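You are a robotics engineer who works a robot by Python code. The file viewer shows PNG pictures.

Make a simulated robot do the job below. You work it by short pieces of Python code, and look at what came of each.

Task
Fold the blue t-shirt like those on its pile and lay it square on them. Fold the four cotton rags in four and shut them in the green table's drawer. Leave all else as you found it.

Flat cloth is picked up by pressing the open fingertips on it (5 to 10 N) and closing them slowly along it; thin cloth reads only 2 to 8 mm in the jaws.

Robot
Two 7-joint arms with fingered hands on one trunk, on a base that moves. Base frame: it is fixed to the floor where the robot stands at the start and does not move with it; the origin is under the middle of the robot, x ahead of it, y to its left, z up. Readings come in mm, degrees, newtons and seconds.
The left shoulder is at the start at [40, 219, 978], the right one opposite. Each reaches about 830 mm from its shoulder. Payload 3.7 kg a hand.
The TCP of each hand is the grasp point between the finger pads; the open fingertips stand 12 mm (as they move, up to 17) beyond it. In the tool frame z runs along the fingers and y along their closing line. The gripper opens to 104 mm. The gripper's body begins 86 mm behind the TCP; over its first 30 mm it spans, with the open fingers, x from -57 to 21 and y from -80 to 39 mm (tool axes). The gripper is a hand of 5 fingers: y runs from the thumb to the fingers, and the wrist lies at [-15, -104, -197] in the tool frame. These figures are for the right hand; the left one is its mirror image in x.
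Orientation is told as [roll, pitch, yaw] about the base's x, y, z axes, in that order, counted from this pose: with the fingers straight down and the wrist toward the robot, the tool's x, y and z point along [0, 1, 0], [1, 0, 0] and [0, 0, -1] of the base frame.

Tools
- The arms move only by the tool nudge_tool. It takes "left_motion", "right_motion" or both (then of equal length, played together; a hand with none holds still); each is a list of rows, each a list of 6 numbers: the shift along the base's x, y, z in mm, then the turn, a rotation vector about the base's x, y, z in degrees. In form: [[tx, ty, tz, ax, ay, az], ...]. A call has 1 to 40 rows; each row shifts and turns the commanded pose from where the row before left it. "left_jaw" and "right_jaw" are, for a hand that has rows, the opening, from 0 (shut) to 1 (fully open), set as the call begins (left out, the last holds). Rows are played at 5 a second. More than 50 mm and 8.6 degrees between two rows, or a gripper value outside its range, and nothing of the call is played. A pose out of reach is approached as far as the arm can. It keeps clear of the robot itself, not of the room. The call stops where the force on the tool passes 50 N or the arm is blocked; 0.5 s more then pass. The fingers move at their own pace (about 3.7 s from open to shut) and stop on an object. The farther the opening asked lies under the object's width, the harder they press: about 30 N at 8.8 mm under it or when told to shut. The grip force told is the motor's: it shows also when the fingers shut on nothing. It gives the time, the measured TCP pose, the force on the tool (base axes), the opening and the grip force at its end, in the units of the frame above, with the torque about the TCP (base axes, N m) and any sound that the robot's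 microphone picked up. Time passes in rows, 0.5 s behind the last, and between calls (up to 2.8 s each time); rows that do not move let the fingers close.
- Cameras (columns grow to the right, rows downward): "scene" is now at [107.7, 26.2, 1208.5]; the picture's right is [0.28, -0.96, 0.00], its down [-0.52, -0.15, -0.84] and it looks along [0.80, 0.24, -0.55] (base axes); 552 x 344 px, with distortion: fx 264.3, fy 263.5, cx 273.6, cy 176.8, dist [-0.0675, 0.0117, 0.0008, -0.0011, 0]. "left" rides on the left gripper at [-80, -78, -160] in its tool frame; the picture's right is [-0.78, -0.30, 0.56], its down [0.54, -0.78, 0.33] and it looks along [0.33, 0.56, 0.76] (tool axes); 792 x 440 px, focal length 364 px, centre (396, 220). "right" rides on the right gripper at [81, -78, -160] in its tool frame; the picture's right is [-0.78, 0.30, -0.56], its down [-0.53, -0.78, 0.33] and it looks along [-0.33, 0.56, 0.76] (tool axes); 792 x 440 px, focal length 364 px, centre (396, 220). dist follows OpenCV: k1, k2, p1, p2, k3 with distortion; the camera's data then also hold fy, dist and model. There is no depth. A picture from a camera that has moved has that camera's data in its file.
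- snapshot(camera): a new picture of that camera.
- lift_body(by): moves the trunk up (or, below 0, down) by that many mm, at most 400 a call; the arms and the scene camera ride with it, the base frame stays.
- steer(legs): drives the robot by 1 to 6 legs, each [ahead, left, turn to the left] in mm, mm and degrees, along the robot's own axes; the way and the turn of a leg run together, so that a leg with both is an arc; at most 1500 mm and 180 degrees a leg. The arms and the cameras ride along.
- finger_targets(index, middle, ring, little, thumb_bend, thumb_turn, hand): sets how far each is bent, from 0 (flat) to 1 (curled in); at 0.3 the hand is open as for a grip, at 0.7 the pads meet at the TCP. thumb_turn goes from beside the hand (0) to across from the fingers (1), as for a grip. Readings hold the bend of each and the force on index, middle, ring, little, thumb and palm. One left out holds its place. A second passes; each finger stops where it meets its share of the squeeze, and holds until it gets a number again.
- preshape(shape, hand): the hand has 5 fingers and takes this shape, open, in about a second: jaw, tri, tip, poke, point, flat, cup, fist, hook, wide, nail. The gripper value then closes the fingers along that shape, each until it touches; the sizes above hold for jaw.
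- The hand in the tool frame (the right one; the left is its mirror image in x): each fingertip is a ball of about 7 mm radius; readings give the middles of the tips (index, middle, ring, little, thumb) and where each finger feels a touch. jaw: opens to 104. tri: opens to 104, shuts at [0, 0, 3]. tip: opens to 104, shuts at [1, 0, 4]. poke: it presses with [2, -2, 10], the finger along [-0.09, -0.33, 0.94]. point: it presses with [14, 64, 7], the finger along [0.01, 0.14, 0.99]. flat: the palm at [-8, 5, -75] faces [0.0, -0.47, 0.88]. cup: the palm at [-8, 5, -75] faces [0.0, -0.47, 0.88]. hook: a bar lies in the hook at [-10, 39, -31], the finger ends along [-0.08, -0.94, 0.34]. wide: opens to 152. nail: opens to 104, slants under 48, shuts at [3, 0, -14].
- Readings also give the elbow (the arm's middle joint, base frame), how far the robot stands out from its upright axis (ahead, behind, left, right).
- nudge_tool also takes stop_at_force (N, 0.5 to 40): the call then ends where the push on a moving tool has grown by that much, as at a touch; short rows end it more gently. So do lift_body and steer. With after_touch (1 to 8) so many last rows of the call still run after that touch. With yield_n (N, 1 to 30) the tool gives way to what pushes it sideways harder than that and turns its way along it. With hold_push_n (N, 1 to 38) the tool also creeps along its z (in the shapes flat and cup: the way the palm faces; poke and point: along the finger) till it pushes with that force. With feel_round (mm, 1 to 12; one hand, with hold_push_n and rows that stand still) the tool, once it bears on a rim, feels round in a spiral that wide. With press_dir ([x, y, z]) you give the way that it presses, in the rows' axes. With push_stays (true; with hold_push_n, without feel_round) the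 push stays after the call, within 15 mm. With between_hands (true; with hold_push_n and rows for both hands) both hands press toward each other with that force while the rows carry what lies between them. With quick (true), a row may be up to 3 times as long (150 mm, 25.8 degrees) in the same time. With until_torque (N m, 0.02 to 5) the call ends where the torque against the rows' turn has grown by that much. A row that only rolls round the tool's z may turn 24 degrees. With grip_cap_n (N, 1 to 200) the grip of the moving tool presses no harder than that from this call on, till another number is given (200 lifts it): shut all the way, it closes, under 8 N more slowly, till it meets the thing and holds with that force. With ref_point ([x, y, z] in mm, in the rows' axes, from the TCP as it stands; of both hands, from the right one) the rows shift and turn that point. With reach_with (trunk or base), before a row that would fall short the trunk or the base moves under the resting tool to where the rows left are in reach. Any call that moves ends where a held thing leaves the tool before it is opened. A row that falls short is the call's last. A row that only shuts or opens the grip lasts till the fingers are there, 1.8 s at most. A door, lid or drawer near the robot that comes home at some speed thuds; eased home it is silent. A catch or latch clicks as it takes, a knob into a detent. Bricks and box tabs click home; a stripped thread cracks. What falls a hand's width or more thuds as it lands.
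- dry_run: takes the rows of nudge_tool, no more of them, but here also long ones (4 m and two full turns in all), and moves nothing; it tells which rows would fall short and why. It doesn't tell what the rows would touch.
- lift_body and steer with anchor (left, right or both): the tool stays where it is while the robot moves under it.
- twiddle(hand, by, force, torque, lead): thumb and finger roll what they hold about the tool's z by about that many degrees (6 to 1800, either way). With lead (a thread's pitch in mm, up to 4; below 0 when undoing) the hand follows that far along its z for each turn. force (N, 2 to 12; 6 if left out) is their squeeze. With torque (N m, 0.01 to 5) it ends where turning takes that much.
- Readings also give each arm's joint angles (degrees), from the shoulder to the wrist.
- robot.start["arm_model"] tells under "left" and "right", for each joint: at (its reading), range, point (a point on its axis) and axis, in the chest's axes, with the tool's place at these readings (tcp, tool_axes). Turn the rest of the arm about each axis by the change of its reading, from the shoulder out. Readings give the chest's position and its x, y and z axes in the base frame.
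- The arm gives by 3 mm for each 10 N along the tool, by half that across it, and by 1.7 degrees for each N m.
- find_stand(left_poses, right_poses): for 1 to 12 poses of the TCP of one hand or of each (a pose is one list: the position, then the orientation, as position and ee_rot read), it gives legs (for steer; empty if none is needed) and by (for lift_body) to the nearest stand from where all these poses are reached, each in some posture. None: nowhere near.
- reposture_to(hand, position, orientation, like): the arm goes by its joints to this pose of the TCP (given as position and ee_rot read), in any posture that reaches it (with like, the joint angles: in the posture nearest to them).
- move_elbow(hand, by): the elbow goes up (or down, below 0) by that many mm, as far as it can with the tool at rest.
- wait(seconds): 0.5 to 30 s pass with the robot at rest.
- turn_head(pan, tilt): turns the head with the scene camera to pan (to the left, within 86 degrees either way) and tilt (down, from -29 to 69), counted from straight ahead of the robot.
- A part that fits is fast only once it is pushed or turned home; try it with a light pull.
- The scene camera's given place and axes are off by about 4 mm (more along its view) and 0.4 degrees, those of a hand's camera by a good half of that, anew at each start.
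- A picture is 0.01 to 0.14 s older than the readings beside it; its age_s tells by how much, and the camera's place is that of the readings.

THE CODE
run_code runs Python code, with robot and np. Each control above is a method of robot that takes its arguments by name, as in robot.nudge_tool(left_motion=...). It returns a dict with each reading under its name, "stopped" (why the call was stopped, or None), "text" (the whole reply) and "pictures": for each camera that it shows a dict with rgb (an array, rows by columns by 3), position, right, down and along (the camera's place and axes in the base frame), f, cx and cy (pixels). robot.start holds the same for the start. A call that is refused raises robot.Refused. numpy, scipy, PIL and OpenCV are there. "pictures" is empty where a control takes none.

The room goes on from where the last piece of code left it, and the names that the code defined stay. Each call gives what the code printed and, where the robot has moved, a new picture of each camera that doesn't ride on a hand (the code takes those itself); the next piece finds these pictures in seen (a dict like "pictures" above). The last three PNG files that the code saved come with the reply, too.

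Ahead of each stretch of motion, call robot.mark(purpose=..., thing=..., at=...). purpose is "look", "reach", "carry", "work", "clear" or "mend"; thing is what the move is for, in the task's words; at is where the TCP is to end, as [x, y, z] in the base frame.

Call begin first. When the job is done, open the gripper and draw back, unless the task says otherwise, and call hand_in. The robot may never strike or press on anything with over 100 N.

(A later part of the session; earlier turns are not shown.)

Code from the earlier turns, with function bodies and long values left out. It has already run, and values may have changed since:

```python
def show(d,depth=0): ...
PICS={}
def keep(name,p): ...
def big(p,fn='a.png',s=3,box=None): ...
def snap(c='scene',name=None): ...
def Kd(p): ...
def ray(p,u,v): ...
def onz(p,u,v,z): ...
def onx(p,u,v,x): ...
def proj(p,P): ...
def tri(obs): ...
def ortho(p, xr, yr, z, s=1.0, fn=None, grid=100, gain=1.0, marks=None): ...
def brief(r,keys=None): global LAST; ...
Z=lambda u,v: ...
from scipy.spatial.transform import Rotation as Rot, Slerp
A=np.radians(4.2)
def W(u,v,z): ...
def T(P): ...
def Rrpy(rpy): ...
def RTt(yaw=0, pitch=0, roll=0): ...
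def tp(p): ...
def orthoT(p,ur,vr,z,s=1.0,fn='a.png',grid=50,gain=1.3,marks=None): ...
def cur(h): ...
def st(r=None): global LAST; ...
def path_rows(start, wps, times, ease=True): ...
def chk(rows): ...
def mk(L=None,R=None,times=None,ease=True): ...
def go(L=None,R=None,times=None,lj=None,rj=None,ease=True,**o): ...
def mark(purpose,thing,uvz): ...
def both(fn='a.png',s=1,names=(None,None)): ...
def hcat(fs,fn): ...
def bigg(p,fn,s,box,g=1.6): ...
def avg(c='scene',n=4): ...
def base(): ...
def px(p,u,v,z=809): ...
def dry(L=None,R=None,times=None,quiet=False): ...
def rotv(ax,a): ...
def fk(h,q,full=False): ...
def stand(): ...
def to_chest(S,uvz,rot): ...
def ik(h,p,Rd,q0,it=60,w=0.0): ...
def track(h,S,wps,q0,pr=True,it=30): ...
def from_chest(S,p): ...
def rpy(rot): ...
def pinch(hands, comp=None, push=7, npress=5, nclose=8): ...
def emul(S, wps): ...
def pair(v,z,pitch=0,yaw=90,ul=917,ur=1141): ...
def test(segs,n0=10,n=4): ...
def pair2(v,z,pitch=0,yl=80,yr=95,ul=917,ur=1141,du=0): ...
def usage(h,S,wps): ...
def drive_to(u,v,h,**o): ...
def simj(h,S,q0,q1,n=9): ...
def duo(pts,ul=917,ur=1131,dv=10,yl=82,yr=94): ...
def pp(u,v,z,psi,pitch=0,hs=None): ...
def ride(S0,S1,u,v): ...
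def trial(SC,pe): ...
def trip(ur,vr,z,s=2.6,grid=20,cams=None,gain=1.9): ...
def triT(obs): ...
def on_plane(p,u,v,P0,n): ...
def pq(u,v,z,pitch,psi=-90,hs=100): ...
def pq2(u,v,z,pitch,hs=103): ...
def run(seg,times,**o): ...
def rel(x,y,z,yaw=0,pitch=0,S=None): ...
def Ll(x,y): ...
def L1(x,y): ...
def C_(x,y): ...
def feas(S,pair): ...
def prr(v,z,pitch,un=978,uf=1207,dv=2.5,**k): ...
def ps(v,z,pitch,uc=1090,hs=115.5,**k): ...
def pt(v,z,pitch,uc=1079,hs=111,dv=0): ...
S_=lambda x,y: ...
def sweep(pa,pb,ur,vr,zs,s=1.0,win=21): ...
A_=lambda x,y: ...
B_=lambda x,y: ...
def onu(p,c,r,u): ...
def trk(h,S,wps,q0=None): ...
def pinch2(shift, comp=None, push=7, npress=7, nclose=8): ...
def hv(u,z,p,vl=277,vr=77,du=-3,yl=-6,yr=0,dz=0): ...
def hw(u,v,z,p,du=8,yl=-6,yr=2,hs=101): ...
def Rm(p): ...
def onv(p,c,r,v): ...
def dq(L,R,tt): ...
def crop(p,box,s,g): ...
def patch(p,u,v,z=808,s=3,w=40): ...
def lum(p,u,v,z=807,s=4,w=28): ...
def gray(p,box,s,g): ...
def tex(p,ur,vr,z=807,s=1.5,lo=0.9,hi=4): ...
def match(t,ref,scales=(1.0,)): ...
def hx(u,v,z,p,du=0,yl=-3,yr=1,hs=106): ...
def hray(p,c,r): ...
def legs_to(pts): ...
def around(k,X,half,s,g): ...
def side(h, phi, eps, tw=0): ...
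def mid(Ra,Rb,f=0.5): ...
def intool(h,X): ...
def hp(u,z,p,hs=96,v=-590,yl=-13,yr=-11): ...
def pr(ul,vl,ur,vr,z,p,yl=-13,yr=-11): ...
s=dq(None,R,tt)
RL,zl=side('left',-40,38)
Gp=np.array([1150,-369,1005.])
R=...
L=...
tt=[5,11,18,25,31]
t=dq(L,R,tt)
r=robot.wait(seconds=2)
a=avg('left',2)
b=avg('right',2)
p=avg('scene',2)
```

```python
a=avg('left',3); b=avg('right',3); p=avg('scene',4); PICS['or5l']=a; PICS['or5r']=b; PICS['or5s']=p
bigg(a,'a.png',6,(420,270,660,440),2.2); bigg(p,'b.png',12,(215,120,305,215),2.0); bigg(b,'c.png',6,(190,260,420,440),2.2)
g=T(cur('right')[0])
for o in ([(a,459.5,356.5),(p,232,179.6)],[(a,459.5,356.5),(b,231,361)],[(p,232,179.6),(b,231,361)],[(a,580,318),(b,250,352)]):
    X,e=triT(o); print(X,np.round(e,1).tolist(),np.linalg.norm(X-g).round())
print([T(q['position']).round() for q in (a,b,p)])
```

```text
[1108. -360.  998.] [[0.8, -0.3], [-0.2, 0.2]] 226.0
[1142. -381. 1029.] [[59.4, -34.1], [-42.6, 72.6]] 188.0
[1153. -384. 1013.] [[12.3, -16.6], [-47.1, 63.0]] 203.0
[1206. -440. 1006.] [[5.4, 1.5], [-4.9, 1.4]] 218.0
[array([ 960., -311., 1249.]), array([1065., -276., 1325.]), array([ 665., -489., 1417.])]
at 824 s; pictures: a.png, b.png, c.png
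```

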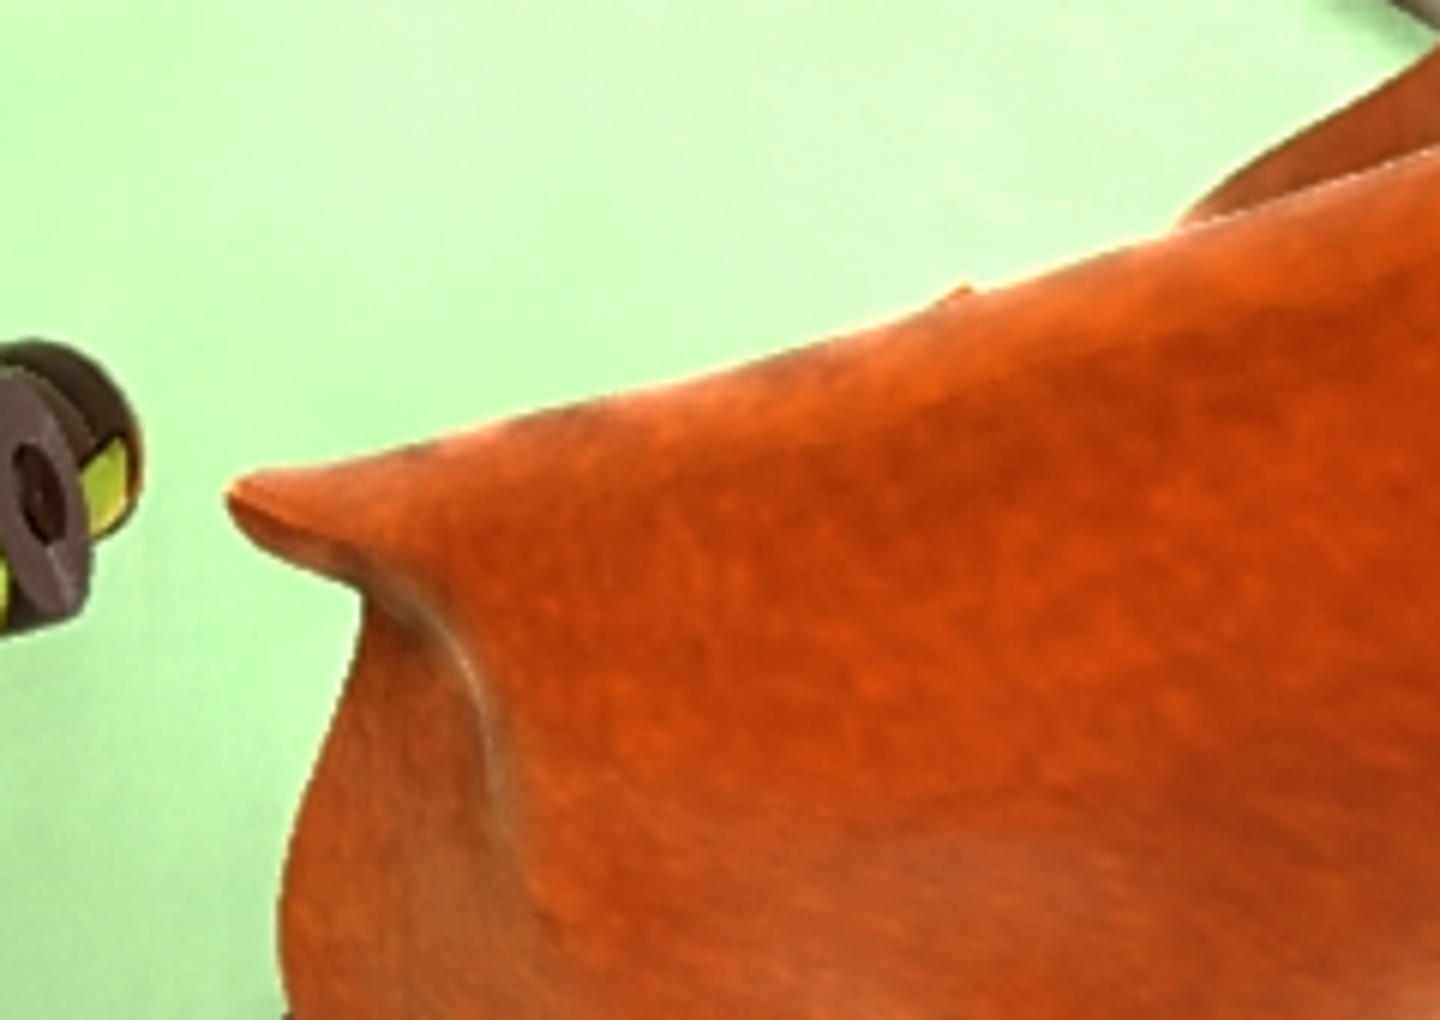

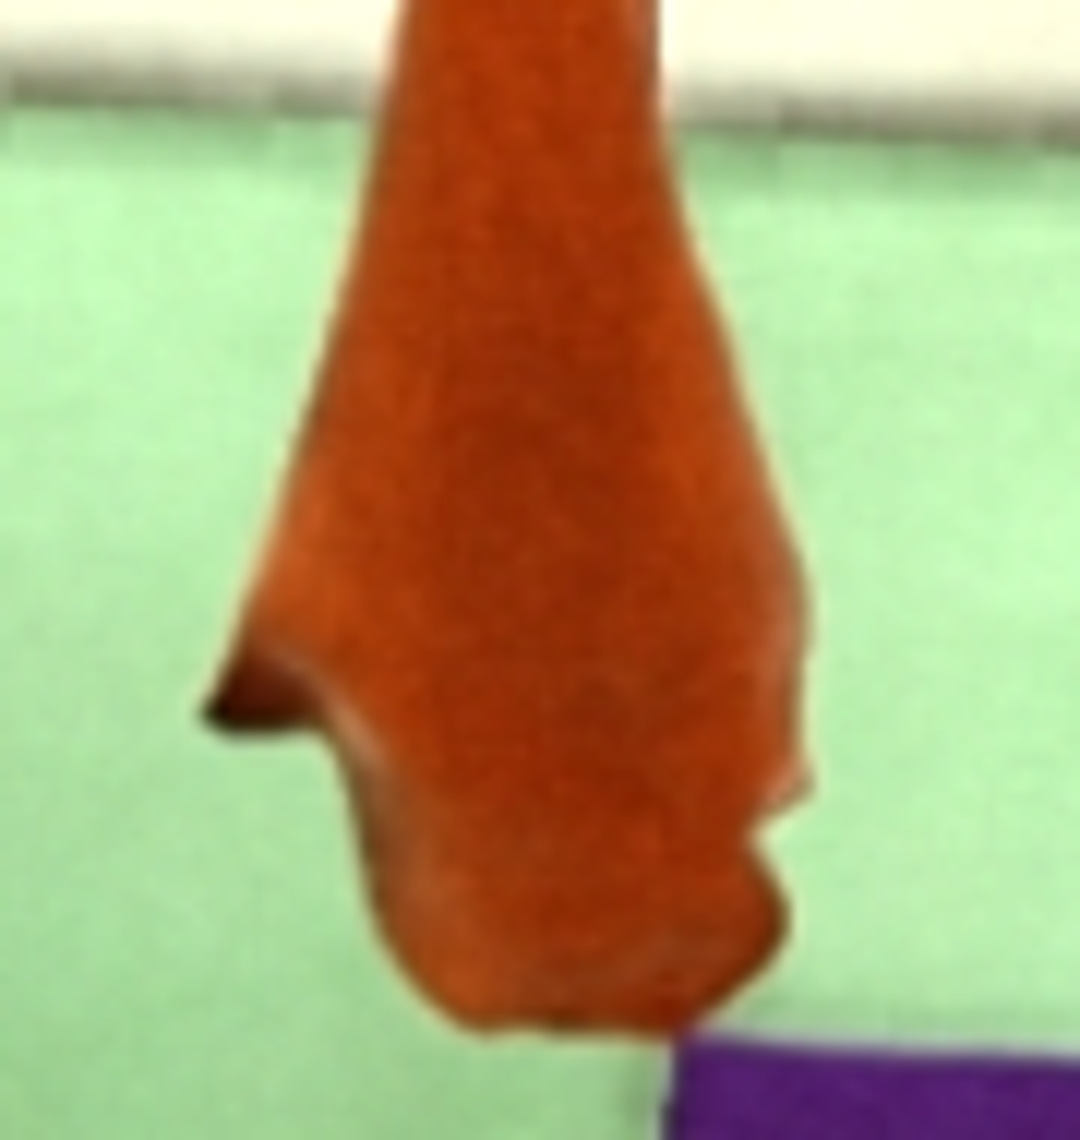

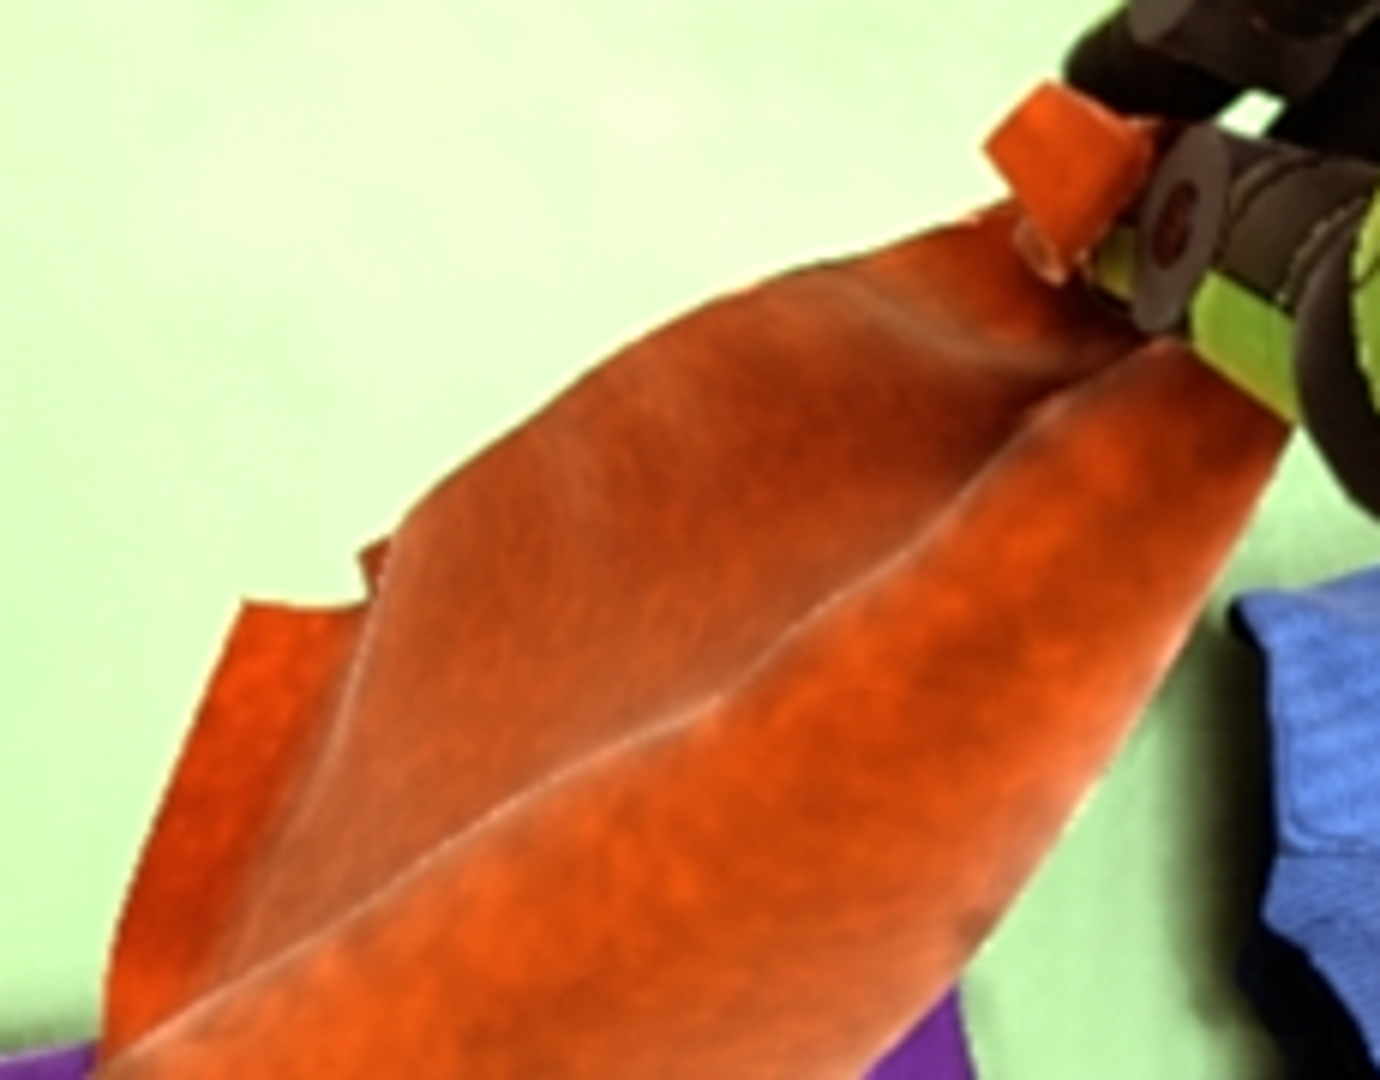

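```python
def match(pa,pts,pb,poly):
    poly=np.array(poly,float); out=[]
    S=np.vstack([np.linspace(poly[i],poly[i+1],25) for i in range(len(poly)-1)])
    for q in pts:
        es=[np.abs(tri([(pa,*q),(pb,*s)])[1]).sum() for s in S]; i=int(np.argmin(es))
        X,e=tri([(pa,*q),(pb,*S[i])]); print(q,S[i].round(1),round(es[i],1),T(X).round(),intool('left',X)); out.append(X)
    return out
fa=lambda x,y:(420+x/6,270+y/6); fs=lambda x,y:(215+x/12,120+y/12); fb=lambda x,y:(190+x/6,260+y/6)
print('corner'); C=tri([(a,*fa(226,493)),(p,*fs(198,712))]); print(T(C[0]).round(),C[1],intool('left',C[0]))
print('bottom edge'); match(a,[fa(260,545),fa(310,568),fa(358,588)],p,[fs(198,712),fs(230,738),fs(325,733),fs(350,800),fs(375,920)])
print('upper contour/edge'); match(a,[fa(330,465),fa(450,437),fa(700,378),fa(930,305)],p,[fs(198,712),fs(245,610),fs(300,460),fs(350,290),fs(400,30)])
print('edge left+right'); match(b,[fb(100,1070),fb(400,880),fb(720,700),fb(950,510)],a,[fa(226,493),fa(330,465),fa(700,378),fa(1170,235),fa(1440,150),(792,248)])
print(proj(b,[C[0]]))
```

```text
corner
[1112. -358.  995.] [array([ 0.8, -0.3]), array([-0.2,  0.2])] [ 30.3 -16.2 112.2]
bottom edge
(463.3333333333333, 360.8333333333333) [234.5 181.5] 0.0 [1111. -365.  990.] [ 31.8 -22.2 118.5]
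(471.6666666666667, 364.6666666666667) [244.1 186.4] 0.0 [1136. -382.  951.] [ 44.8 -18.6 165.7]
(479.6666666666667, 368.0) [240.8 181.2] 0.0 [1116. -379.  987.] [ 26.  -29.8 130. ]
upper contour/edge
(475.0, 347.5) [233.8 174.4] 0.3 [1115. -365. 1009.] [ 15.3 -19.4 108.8]
(495.0, 342.8333333333333) [236.2 168.8] 0.6 [1117. -372. 1025.] [ -1.4 -23.7 103.3]
(536.6666666666666, 333.0) [240.3 157.2] 0.5 [1118. -384. 1059.] [-33.  -32.1  89.9]
(575.0, 320.8333333333333) [243.3 147.1] 0.8 [1120. -392. 1085.] [-57.9 -37.1  79.2]
edge left+right
(206.66666666666666, 438.33333333333337) [531.5 334.2] 0.0 [1135. -390. 1034.] [-24.3 -26.1 118.5]
(256.6666666666667, 406.66666666666663) [592.2 316.1] 1.4 [1136. -404. 1081.] [-66.9 -36.   96.8]
(310.0, 376.6666666666667) [676.5 289.1] 0.2 [1133. -413. 1132.] [-109.   -45.6   68.7]
(348.33333333333337, 345.0) [753.5 261.7] 0.1 [1137. -423. 1162.] [-138.7  -50.    58. ]
[[132.22034646 511.54183592]]
at 824 s; pictures: none, as the robot has not moved
```

```python
RL,zl=side('left',-45,38); Gp=np.array([1107,-393,1014.])
L=[(tuple(Gp-80*zl),RL)]; R=[((1150,-412,1218),RTt(-8,-25))]
t=dq(L+[(tuple(Gp),RL)],R+R,[8,14]); print(t); trk('left',stand(),L+[(tuple(Gp),RL)])
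for off in (0,25,50):
    d=np.array([off,0,0.]); print(off,dq([(tuple(Gp+d-80*zl),RL),(tuple(Gp+d),RL)],[((1144+off,-414,1218),RTt(-8,-25))]*2,[8,14]))
```

```text
every row is in reach
l [1062. -348. 1063.] [ 40.  41. -38. 134.  16. -90. 116.] err 0 0 elbow [ 768.  -78. 1020.] wrist [ 872. -306. 1173.]
l [1107. -393. 1014.] [ 32.  24. -35. 121.   2. -84. 106.] err 0 0 elbow [ 768. -159.  958.] wrist [ 917. -350. 1124.]
0 every row is in reach
25 every row is in reach
50 every row is in reach
at 824 s; pictures: scene
```

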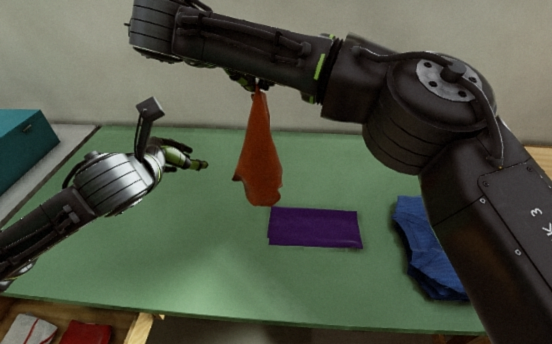

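```python
Gp=np.array([1137,-393,1014.])
L=[(tuple(Gp-85*zl),RL)]; R=[((1174,-414,1218),RTt(-8,-25))]
t=dq(L+[(tuple(Gp),RL)],R+R,[9,14]); print(t); assert 'every row' in t
mark('reach','orange cotton rag',tuple(Gp))
go(L,R,[9],lj=0.45)
r=robot.wait(seconds=2); st(r)
a=avg('left',3); b=avg('right',3); p=avg('scene',4); PICS['or6l']=a; PICS['or6r']=b; PICS['or6s']=p
bigg(a,'a.png',4,(340,180,720,440),2.2); bigg(p,'b.png',9,(170,100,310,215),2.0); bigg(b,'c.png',3,(50,200,500,440),2.2)
```

```text
every row is in reach
t=826.2 stopped=None base(u,v,h)=[ 557. -496.],0.1 chestz=1199.1
  left: [1089.1 -344.7 1066. ] rot [-51.7  -0.2  45.1] F [-0.3, 0.3, -0.4] w 45.6 g 0.1 ff [0.0, 0.1, 0.0, 0.0, 0.1, 0.1] elbow [ 781.  -65. 1054.]
  right: [1173.6 -413.8 1217.3] rot [  0.1 -24.8  -8. ] F [-0.3, 0.7, -0.5] w 0.0 g 29.9 ff [0.1, 0.1, 0.0, 0.1, 0.0, 0.0] elbow [ 896. -680. 1305.]
  >> left joints allow a turn about the tool's z of: [360.0, -70.0]
  >> right joints allow a turn about the tool's z of: [40.0, -110.0]
t=828.2 stopped=None base(u,v,h)=[ 557. -496.],0.1 chestz=1199.1
  left: [1089.6 -345.  1066.5] rot [-51.7  -0.2  45.1] F [-0.1, 0.4, -0.2] w 45.6 g 0.0 ff [0.0, 0.1, 0.1, 0.1, 0.0, 0.0] elbow [ 781.  -65. 1054.]
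  right: [1173.6 -414.  1217.5] rot [  0.2 -24.8  -8. ] F [-0.2, 0.7, -0.4] w 0.0 g 29.9 ff [0.0, 0.1, 0.1, 0.0, 0.0, 0.0] elbow [ 896. -680. 1305.]
at 829 s; pictures: scene, a.png, b.png, c.png
```

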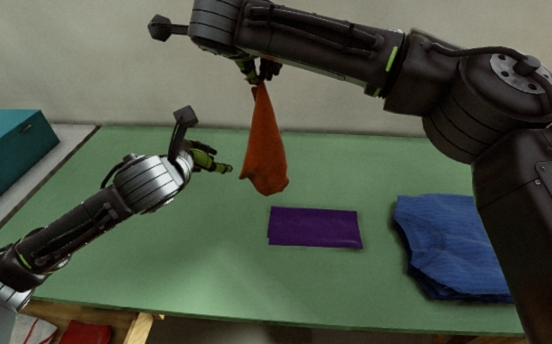

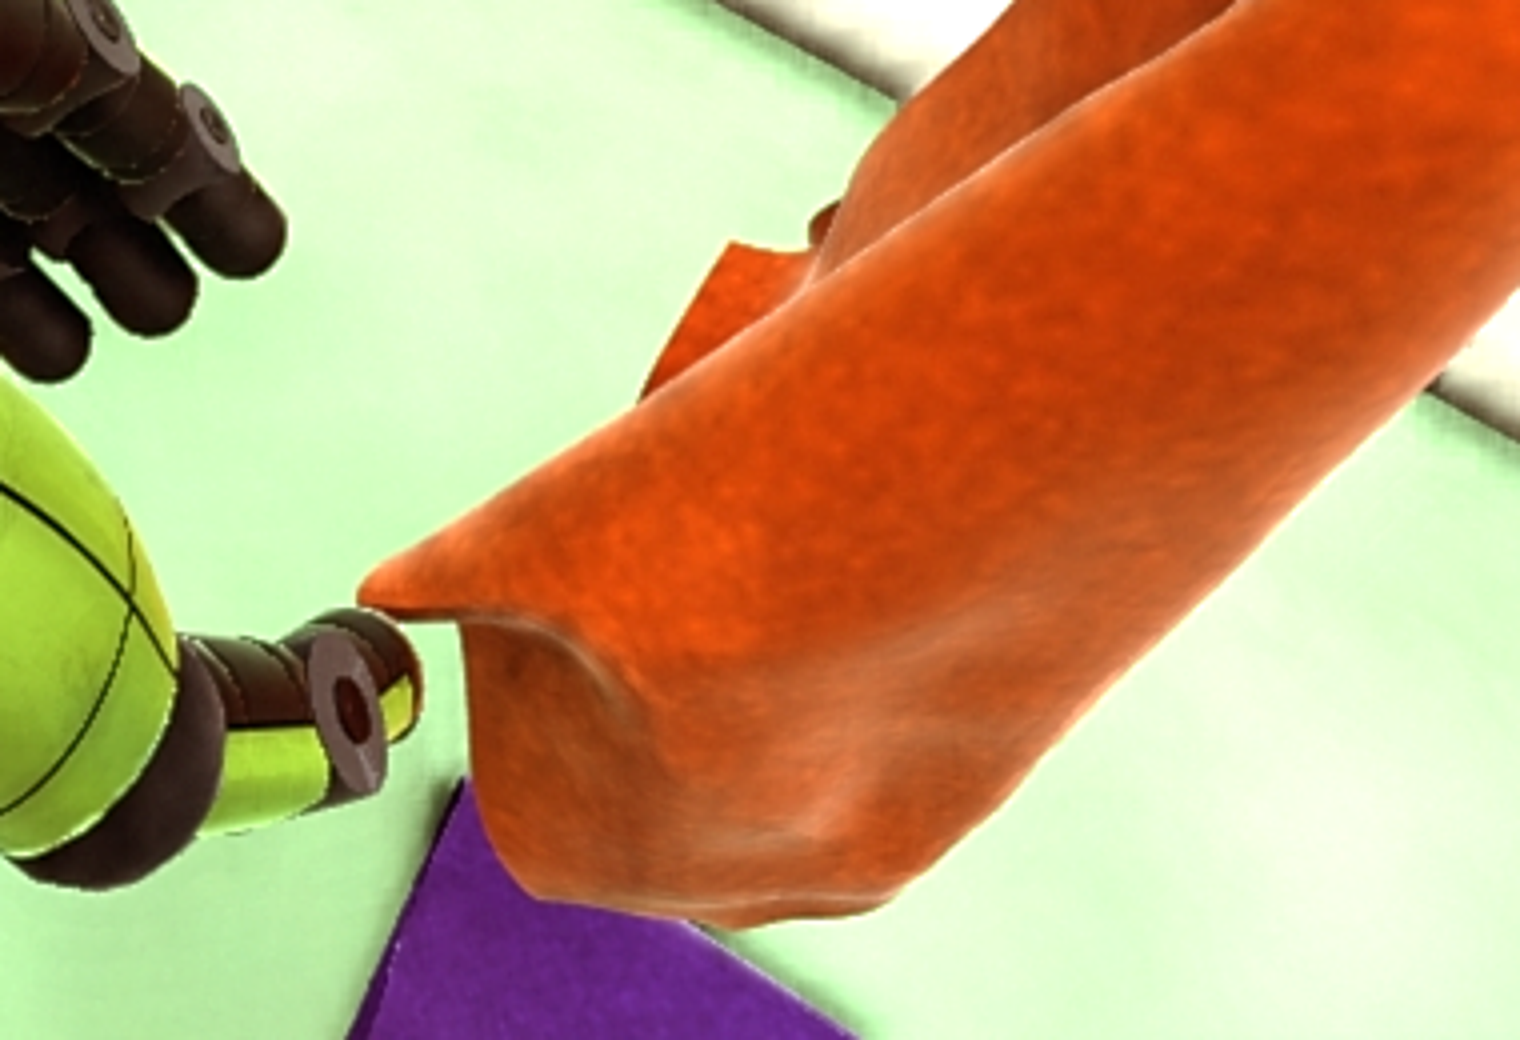

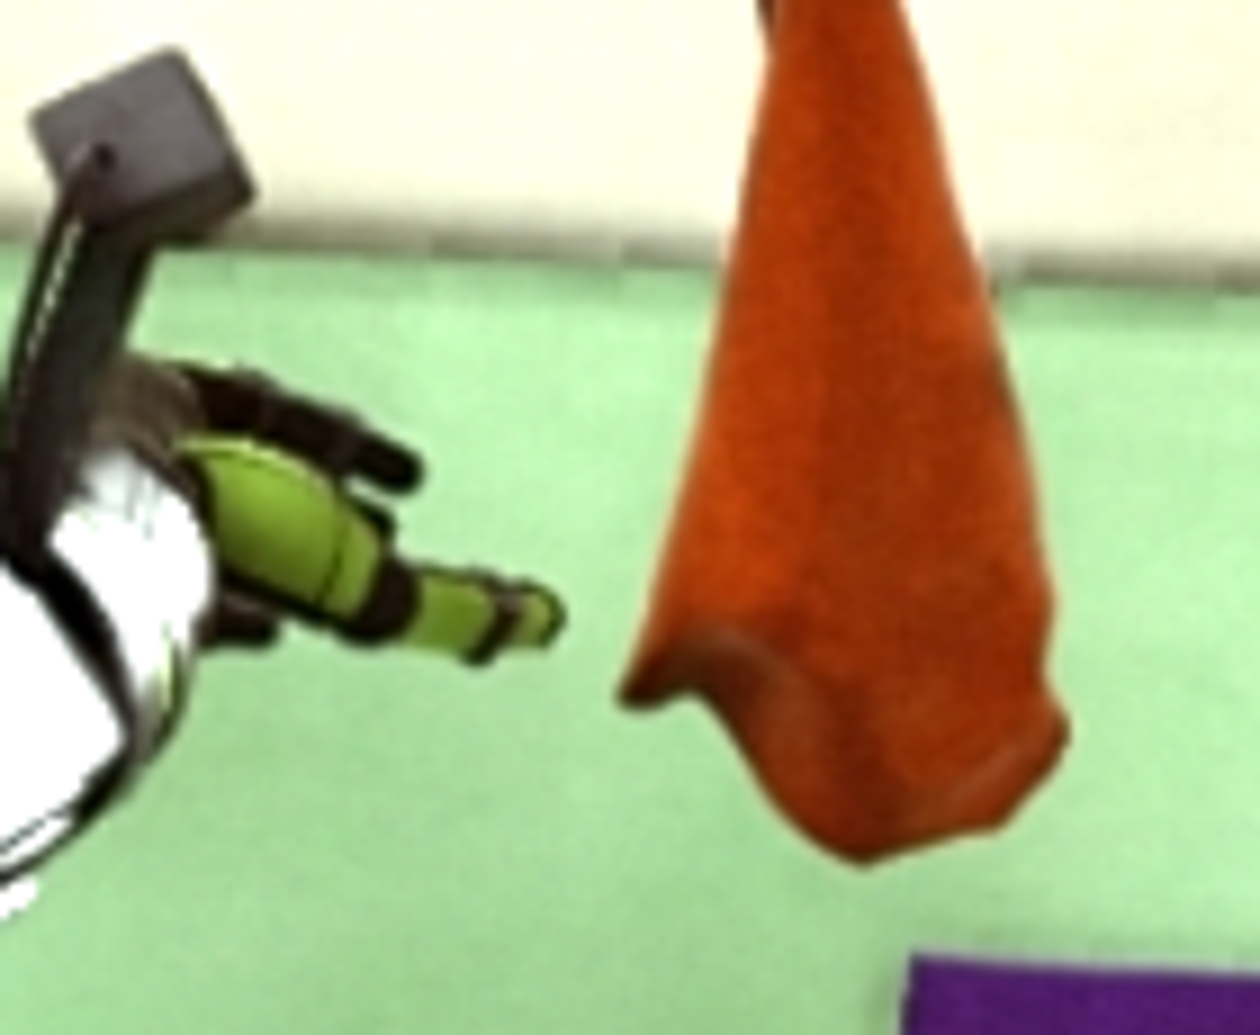

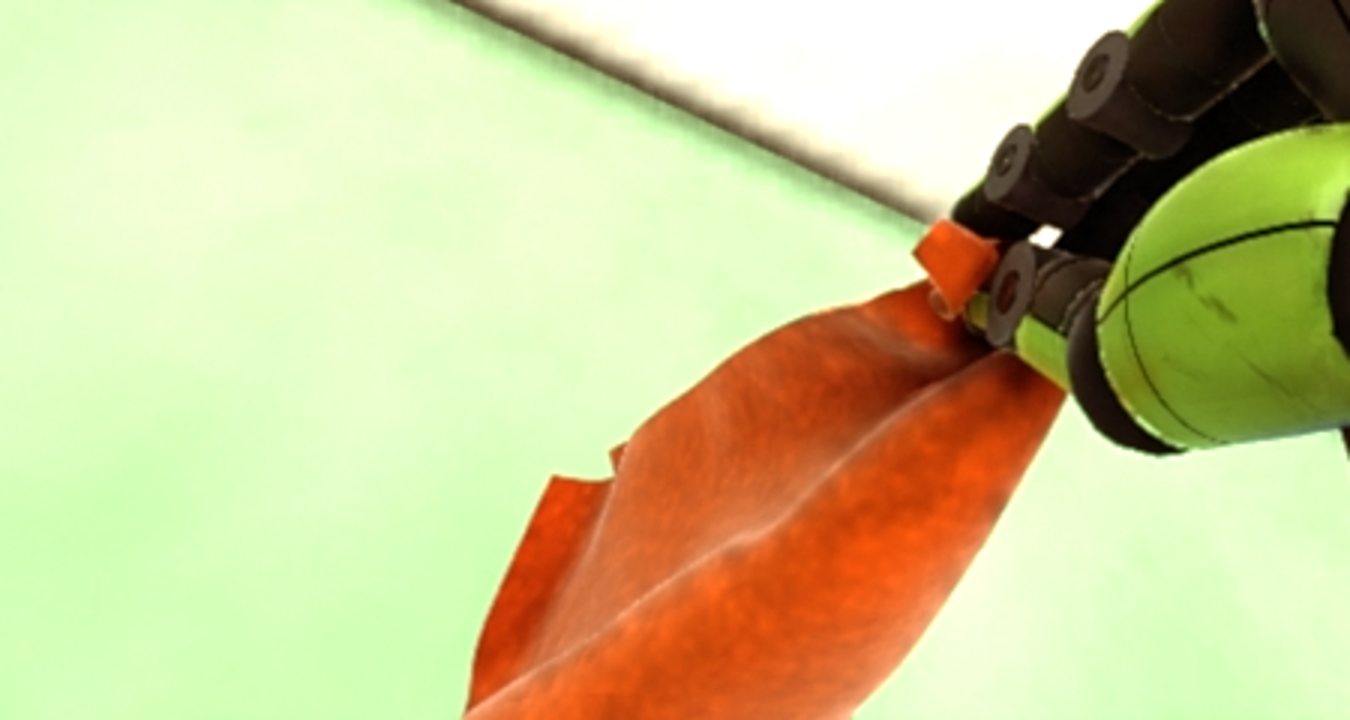

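```python
fa=lambda x,y:(340+x/4,180+y/4); fs=lambda x,y:(170+x/9,100+y/9); fb=lambda x,y:(50+x/3,200+y/3)
g=T(cur('right')[0]); print([T(q['position']).round() for q in (a,b,p)])
def tt_(n,o):
    X,e=triT(o); print(n,X,np.round(e,1).tolist(),'d',np.linalg.norm(X-g).round(),'rel',(X-g).round()); return X
Xt=tt_('tip',[(a,*fa(357,600)),(p,*fs(618,698))])
tt_('sharp',[(a,*fa(730,241)),(b,*fb(552,476))])
tt_('small',[(a,*fa(810,225)),(b,*fb(611,452))])
tt_('low',[(a,*fa(535,897)),(p,*fs(862,868))])
tt_('low2',[(a,*fa(735,930)),(p,*fs(1000,828))])
tt_('low3',[(a,*fa(890,905)),(p,*fs(1070,735))])
print('bottom'); match(a,[fa(400,620),fa(457,622),fa(465,700),fa(480,810)],p,[fs(618,698),fs(640,708),fs(690,692),fs(740,745),fs(790,820),fs(862,868)])
print('contour'); match(b,[fb(470,715),fb(620,615),fb(760,535),fb(860,440),fb(950,380)],a,[fa(357,600),fa(450,520),fa(640,405),fa(810,285),fa(1050,120),fa(1240,0)])
print(intool('left',W(*Xt)))
bigg(a,'a.png',2,(0,0,792,440),2.0)
```

```text
[array([ 980., -348., 1227.]), array([1048., -316., 1329.]), array([ 665., -490., 1416.])]
tip [1115. -376.  999.] [[0.4, -0.1], [-0.1, 0.1]] d 229.0 rel [ -59.   38. -218.]
sharp [1229. -408. 1013.] [[-5.2, -2.0], [5.2, 1.0]] d 212.0 rel [  55.    6. -204.]
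small [1236. -421. 1022.] [[-5.2, -2.0], [4.9, 1.1]] d 205.0 rel [  62.   -7. -195.]
low [1113. -439.  942.] [[0.4, -0.1], [-0.1, 0.1]] d 283.0 rel [ -61.  -25. -275.]
low2 [1127. -476.  946.] [[-0.2, 0.1], [0.0, -0.0]] d 282.0 rel [ -47.  -62. -271.]
low3 [1136. -493.  972.] [[1.9, -0.9], [-0.3, 0.5]] d 261.0 rel [ -38.  -79. -245.]
bottom
(440.0, 335.0) [242.5 178.2] 0.1 [1119. -384.  995.] [26.5 -7.5 82.5]
(454.25, 335.5) [246.7 176.9] 0.6 [1124. -394.  995.] [ 20.  -10.1  90.7]
(456.25, 355.0) [245.5 177.3] 0.0 [1101. -396. 1015.] [ 13.6 -28.1  66.2]
(460.0, 382.5) [244.1 177.7] 0.1 [1075. -398. 1036.] [  6.6 -47.6  39.9]
contour
(206.66666666666666, 438.33333333333337) [490.1 287.2] 0.7 [1163. -400. 1016.] [-16.4  12.5 103. ]
(256.66666666666663, 405.0) [547.5 247.8] 0.7 [1168. -412. 1071.] [-67.3   8.2  77.6]
(303.33333333333337, 378.33333333333337) [612.4 203.8] 0.2 [1168. -420. 1120.] [-109.2    2.3   51.7]
(336.6666666666667, 346.66666666666663) [429.2 330. ] nan [1000. -329. 1302.] [-139.   -51.1 -204.9]
(366.6666666666667, 326.6666666666667) [429.2 330. ] nan [ 983. -319. 1327.] [-146.2  -56.2 -235. ]
[28.2 -4.2 73.1]
at 829 s; pictures: a.png
```

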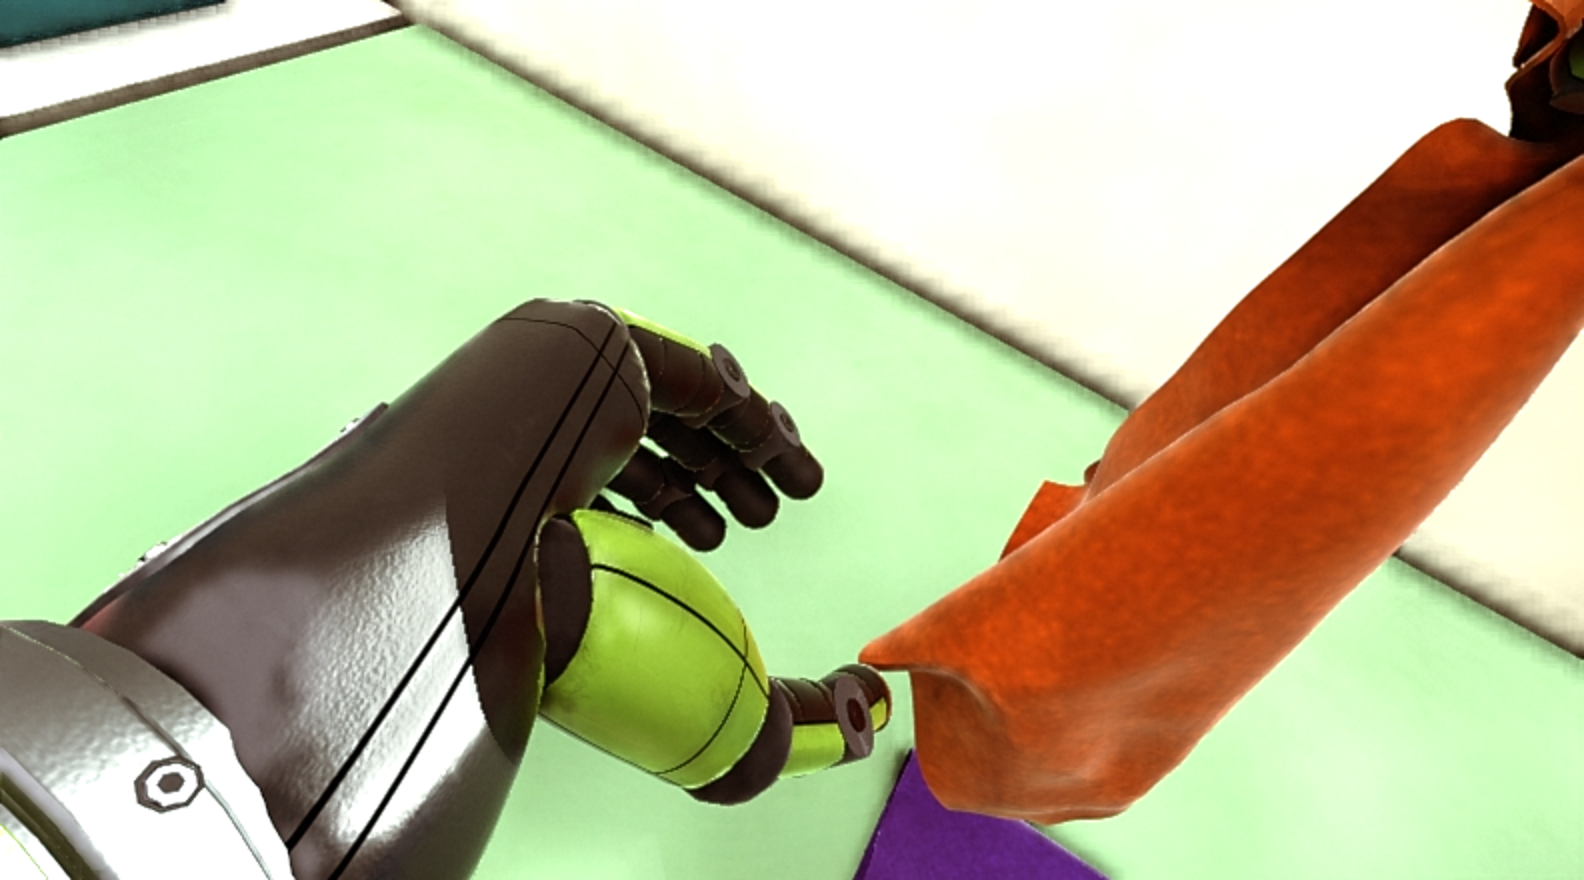

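```python
b2=dict(b)
print('Q-S edge'); match(a,[fa(730,241),fa(690,305),fa(645,395)],b,[fb(552,476),fb(520,545),fb(478,650),fb(468,715)])
print('Q-P edge'); match(a,[fa(770,250),fa(810,252),fa(850,180),fa(900,105),fa(1010,0)],b,[fb(552,476),fb(580,482),fb(612,480),fb(632,440),fb(700,380),fb(780,325),fb(860,303),fb(925,283)])
def lean(yaw,l,roll=0): return Rot.from_euler('z',A)*Rot.from_euler('y',l,degrees=True)*Rot.from_euler('x',roll,degrees=True)*Rot.from_euler('z',yaw,degrees=True)
for G,yaw,l,phi,eps in [((1130,-440,1205),100,-25,-65,40),((1130,-440,1205),85,-25,-80,40),((1150,-430,1200),100,-30,-65,40),((1110,-450,1205),115,-25,-50,40),((1130,-440,1205),100,-25,-65,55)]:
    az=np.radians(6+yaw+8); Q=np.array(G)+[55*np.cos(az),55*np.sin(az),-204]
    RLx,zx=side('left',phi,eps); Gx=Q+[-20*np.cos(az),-20*np.sin(az),18]
    L=[(tuple(Gx-90*zx),RLx),(tuple(Gx),RLx)]; R=[(G,lean(yaw,l))]*2
    print(G,yaw,l,phi,eps,Gx.round(),dq(L,R,[20,26])); trk('left',stand(),L); trk('right',stand(),[((1150,-430,1210),lean(45,-25)),R[0]])
```

```text
Q-S edge
(522.5, 240.25) [234.  358.7] 13.4 [1229. -408. 1013.] [-47.2  53.5 145.7]
(512.5, 256.25) [234.  358.7] 7.7 [1257. -420.  965.] [-26.5  64.4 197.7]
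(501.25, 278.75) [234.  358.7] 2.9 [1312. -445.  868.] [ 14.4  85.4 302.7]
Q-P edge
(532.5, 242.5) [255.1 357.8] 0.0 [1236. -423. 1012.] [-55.1  48.4 158.5]
(542.5, 243.0) [269.2 339.2] 0.0 [1279. -443.  981.] [-58.9  64.  212.1]
(552.5, 225.0) [273.9 335. ] 0.2 [1257. -431. 1023.] [-77.   56.9 167.8]
(565.0, 206.25) [280.5 329.2] 0.0 [1242. -424. 1056.] [-93.1  51.8 134.9]
(592.5, 180.0) [298.9 316. ] 0.0 [1235. -423. 1091.] [-117.1   47.   109. ]
(1130, -440, 1205) 100 -25 -65 40 [1116. -408. 1019.] every row is in reach
l [1087. -346. 1077.] [ 48.  53. -40. 123.  43. -65.  99.] err 0 0 elbow [ 758.  -31. 1077.] wrist [ 924. -244. 1192.]
l [1116. -408. 1019.] [ 43.  38. -43. 115.  28. -65.  98.] err 0 0 elbow [ 786.  -95. 1019.] wrist [ 953. -306. 1134.]
r [1150 -430 1210] [104.  14. -79.  83.  64. -62.  25.] err 0 0 elbow [ 902. -775. 1279.] wrist [1009. -514. 1362.]
r [1130 -440 1205] [102.   9. -69.  61.  99. -76. -53.] err 0 0 elbow [ 908. -745. 1273.] wrist [1076. -540. 1398.]
(1130, -440, 1205) 85 -25 -80 40 [1125. -405. 1019.] every row is in reach
l [1113. -338. 1077.] [ 55.  56. -46. 108.  68. -50.  72.] err 0 0 elbow [ 763.  -23. 1103.] wrist [ 982. -197. 1192.]
l [1125. -405. 1019.] [ 51.  44. -50. 106.  52. -49.  80.] err 0 0 elbow [ 791.  -66. 1061.] wrist [ 994. -265. 1134.]
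r [1150 -430 1210] [104.  14. -79.  83.  64. -62.  25.] err 0 0 elbow [ 902. -775. 1279.] wrist [1009. -514. 1362.]
r [1130 -440 1205] [101.  13. -71.  72.  91. -69. -32.] err 0 0 elbow [ 906. -770. 1266.] wrist [1052. -545. 1386.]
(1150, -430, 1200) 100 -30 -65 40 [1136. -398. 1014.] every row is in reach
l [1107. -336. 1072.] [ 49.  53. -41. 118.  44. -62.  96.] err 0 0 elbow [ 761.  -33. 1078.] wrist [ 944. -234. 1187.]
l [1136. -398. 1014.] [ 44.  38. -43. 110.  30. -62.  96.] err 0 0 elbow [ 789.  -94. 1023.] wrist [ 973. -296. 1129.]
r [1150 -430 1210] [104.  14. -79.  83.  64. -62.  25.] err 0 0 elbow [ 902. -775. 1279.] wrist [1009. -514. 1362.]
r [1150 -430 1200] [101.   7. -70.  60.  95. -72. -55.] err 0 0 elbow [ 909. -737. 1268.] wrist [1080. -530. 1387.]
(1110, -450, 1205) 115 -25 -50 40 [1088. -423. 1019.] every row is in reach
l [1044. -370. 1077.] [ 47.  43. -43. 136.  23. -92. 118.] err 0 0 elbow [ 785.  -70. 1048.] wrist [ 860. -314. 1192.]
l [1088. -423. 1019.] [ 37.  26. -42. 123.   6. -86. 109.] err 0 0 elbow [ 786. -148.  978.] wrist [ 905. -367. 1134.]
r [1150 -430 1210] [104.  14. -79.  83.  64. -62.  25.] err 0 0 elbow [ 902. -775. 1279.] wrist [1009. -514. 1362.]
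r [1110 -450 1205] [104.   8. -71.  58. 105. -84. -67.] err 0 0 elbow [ 905. -739. 1283.] wrist [1079. -538. 1408.]
(1130, -440, 1205) 100 -25 -65 55 [1116. -408. 1019.] every row is in reach
l [1094. -361. 1093.] [ 71.  48. -57. 118.  49. -80.  98.] err 0 0 elbow [ 815.  -53. 1138.] wrist [ 946. -292. 1246.]
l [1116. -408. 1019.] [ 64.  40. -63. 112.  36. -75. 102.] err 0 0 elbow [ 833.  -89. 1097.] wrist [ 968. -338. 1172.]
r [1150 -430 1210] [104.  14. -79.  83.  64. -62.  25.] err 0 0 elbow [ 902. -775. 1279.] wrist [1009. -514. 1362.]
r [1130 -440 1205] [102.   9. -69.  61.  99. -76. -53.] err 0 0 elbow [ 908. -745. 1273.] wrist [1076. -540. 1398.]
at 830 s; pictures: scene
```

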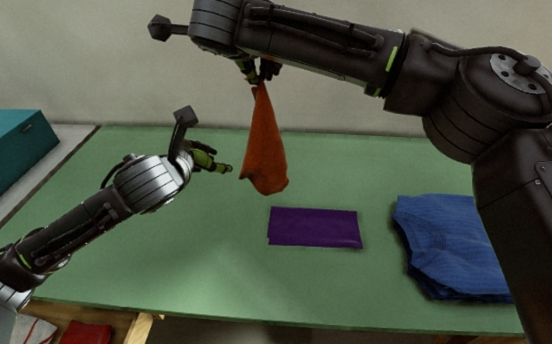

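```python
G=(1135,-440,1208); RL,zl=side('left',-68,42); Gp=np.array([1123,-407,1022.])
L=[((1085,-322,1085),mid(cur('left')[1],RL,0.55)),(tuple(Gp-105*zl),RL)]; R=[((1155,-428,1213),lean(45,-25)),(G,lean(98,-25))]
tt=[8,16]
t=dq(L+[(tuple(Gp),RL)],R+R[-1:],tt+[22]); print(t); assert 'every row' in t
mark('reach','orange cotton rag',tuple(Gp))
go(L,R,tt)
r=robot.wait(seconds=2.5); st(r)
a=avg('left',3); b=avg('right',3); p=avg('scene',4); PICS['or7l']=a; PICS['or7r']=b; PICS['or7s']=p
bigg(a,'a.png',2,(0,0,792,440),2.2); bigg(p,'b.png',7,(170,70,340,230),2.0); bigg(b,'c.png',2,(0,0,792,440),2.2)
```

```text
every row is in reach
t=833.9 stopped=None base(u,v,h)=[ 557. -496.],0.1 chestz=1198.5
  left: [1093.7 -335.1 1092.1] rot [-48.4   0.   21.9] F [0.0, 0.4, -0.5] w 45.6 g 0.1 ff [0.0, 0.0, 0.1, 0.1, 0.1, 0.0] elbow [ 759.  -26. 1096.]
  right: [1134.6 -439.1 1208.5] rot [-24.8   3.   97.4] F [-0.3, 0.6, -0.5] w 0.0 g 30.8 ff [0.0, 0.0, 0.0, 0.0, 0.0, 0.0] elbow [ 903. -750. 1283.]
  >> left joints allow a turn about the tool's z of: [40.0, -110.0]
  >> right joints allow a turn about the tool's z of: [170.0, -30.0]
t=836.5 stopped=None base(u,v,h)=[ 557. -496.],0.1 chestz=1198.5
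  left: [1093.7 -335.  1092. ] rot [-48.4   0.   21.9] F [0.0, 0.2, -0.6] w 45.6 g 0.1 ff [0.1, 0.0, 0.1, 0.0, 0.0, 0.0] elbow [ 759.  -26. 1096.]
  right: [1135.  -439.2 1208.3] rot [-24.7   3.   97.3] F [-0.3, 0.8, -0.4] w 0.0 g 30.1 ff [0.1, 0.0, 0.1, 0.0, 0.0, 0.1] elbow [ 903. -750. 1283.]
at 838 s; pictures: scene, a.png, b.png, c.png
```

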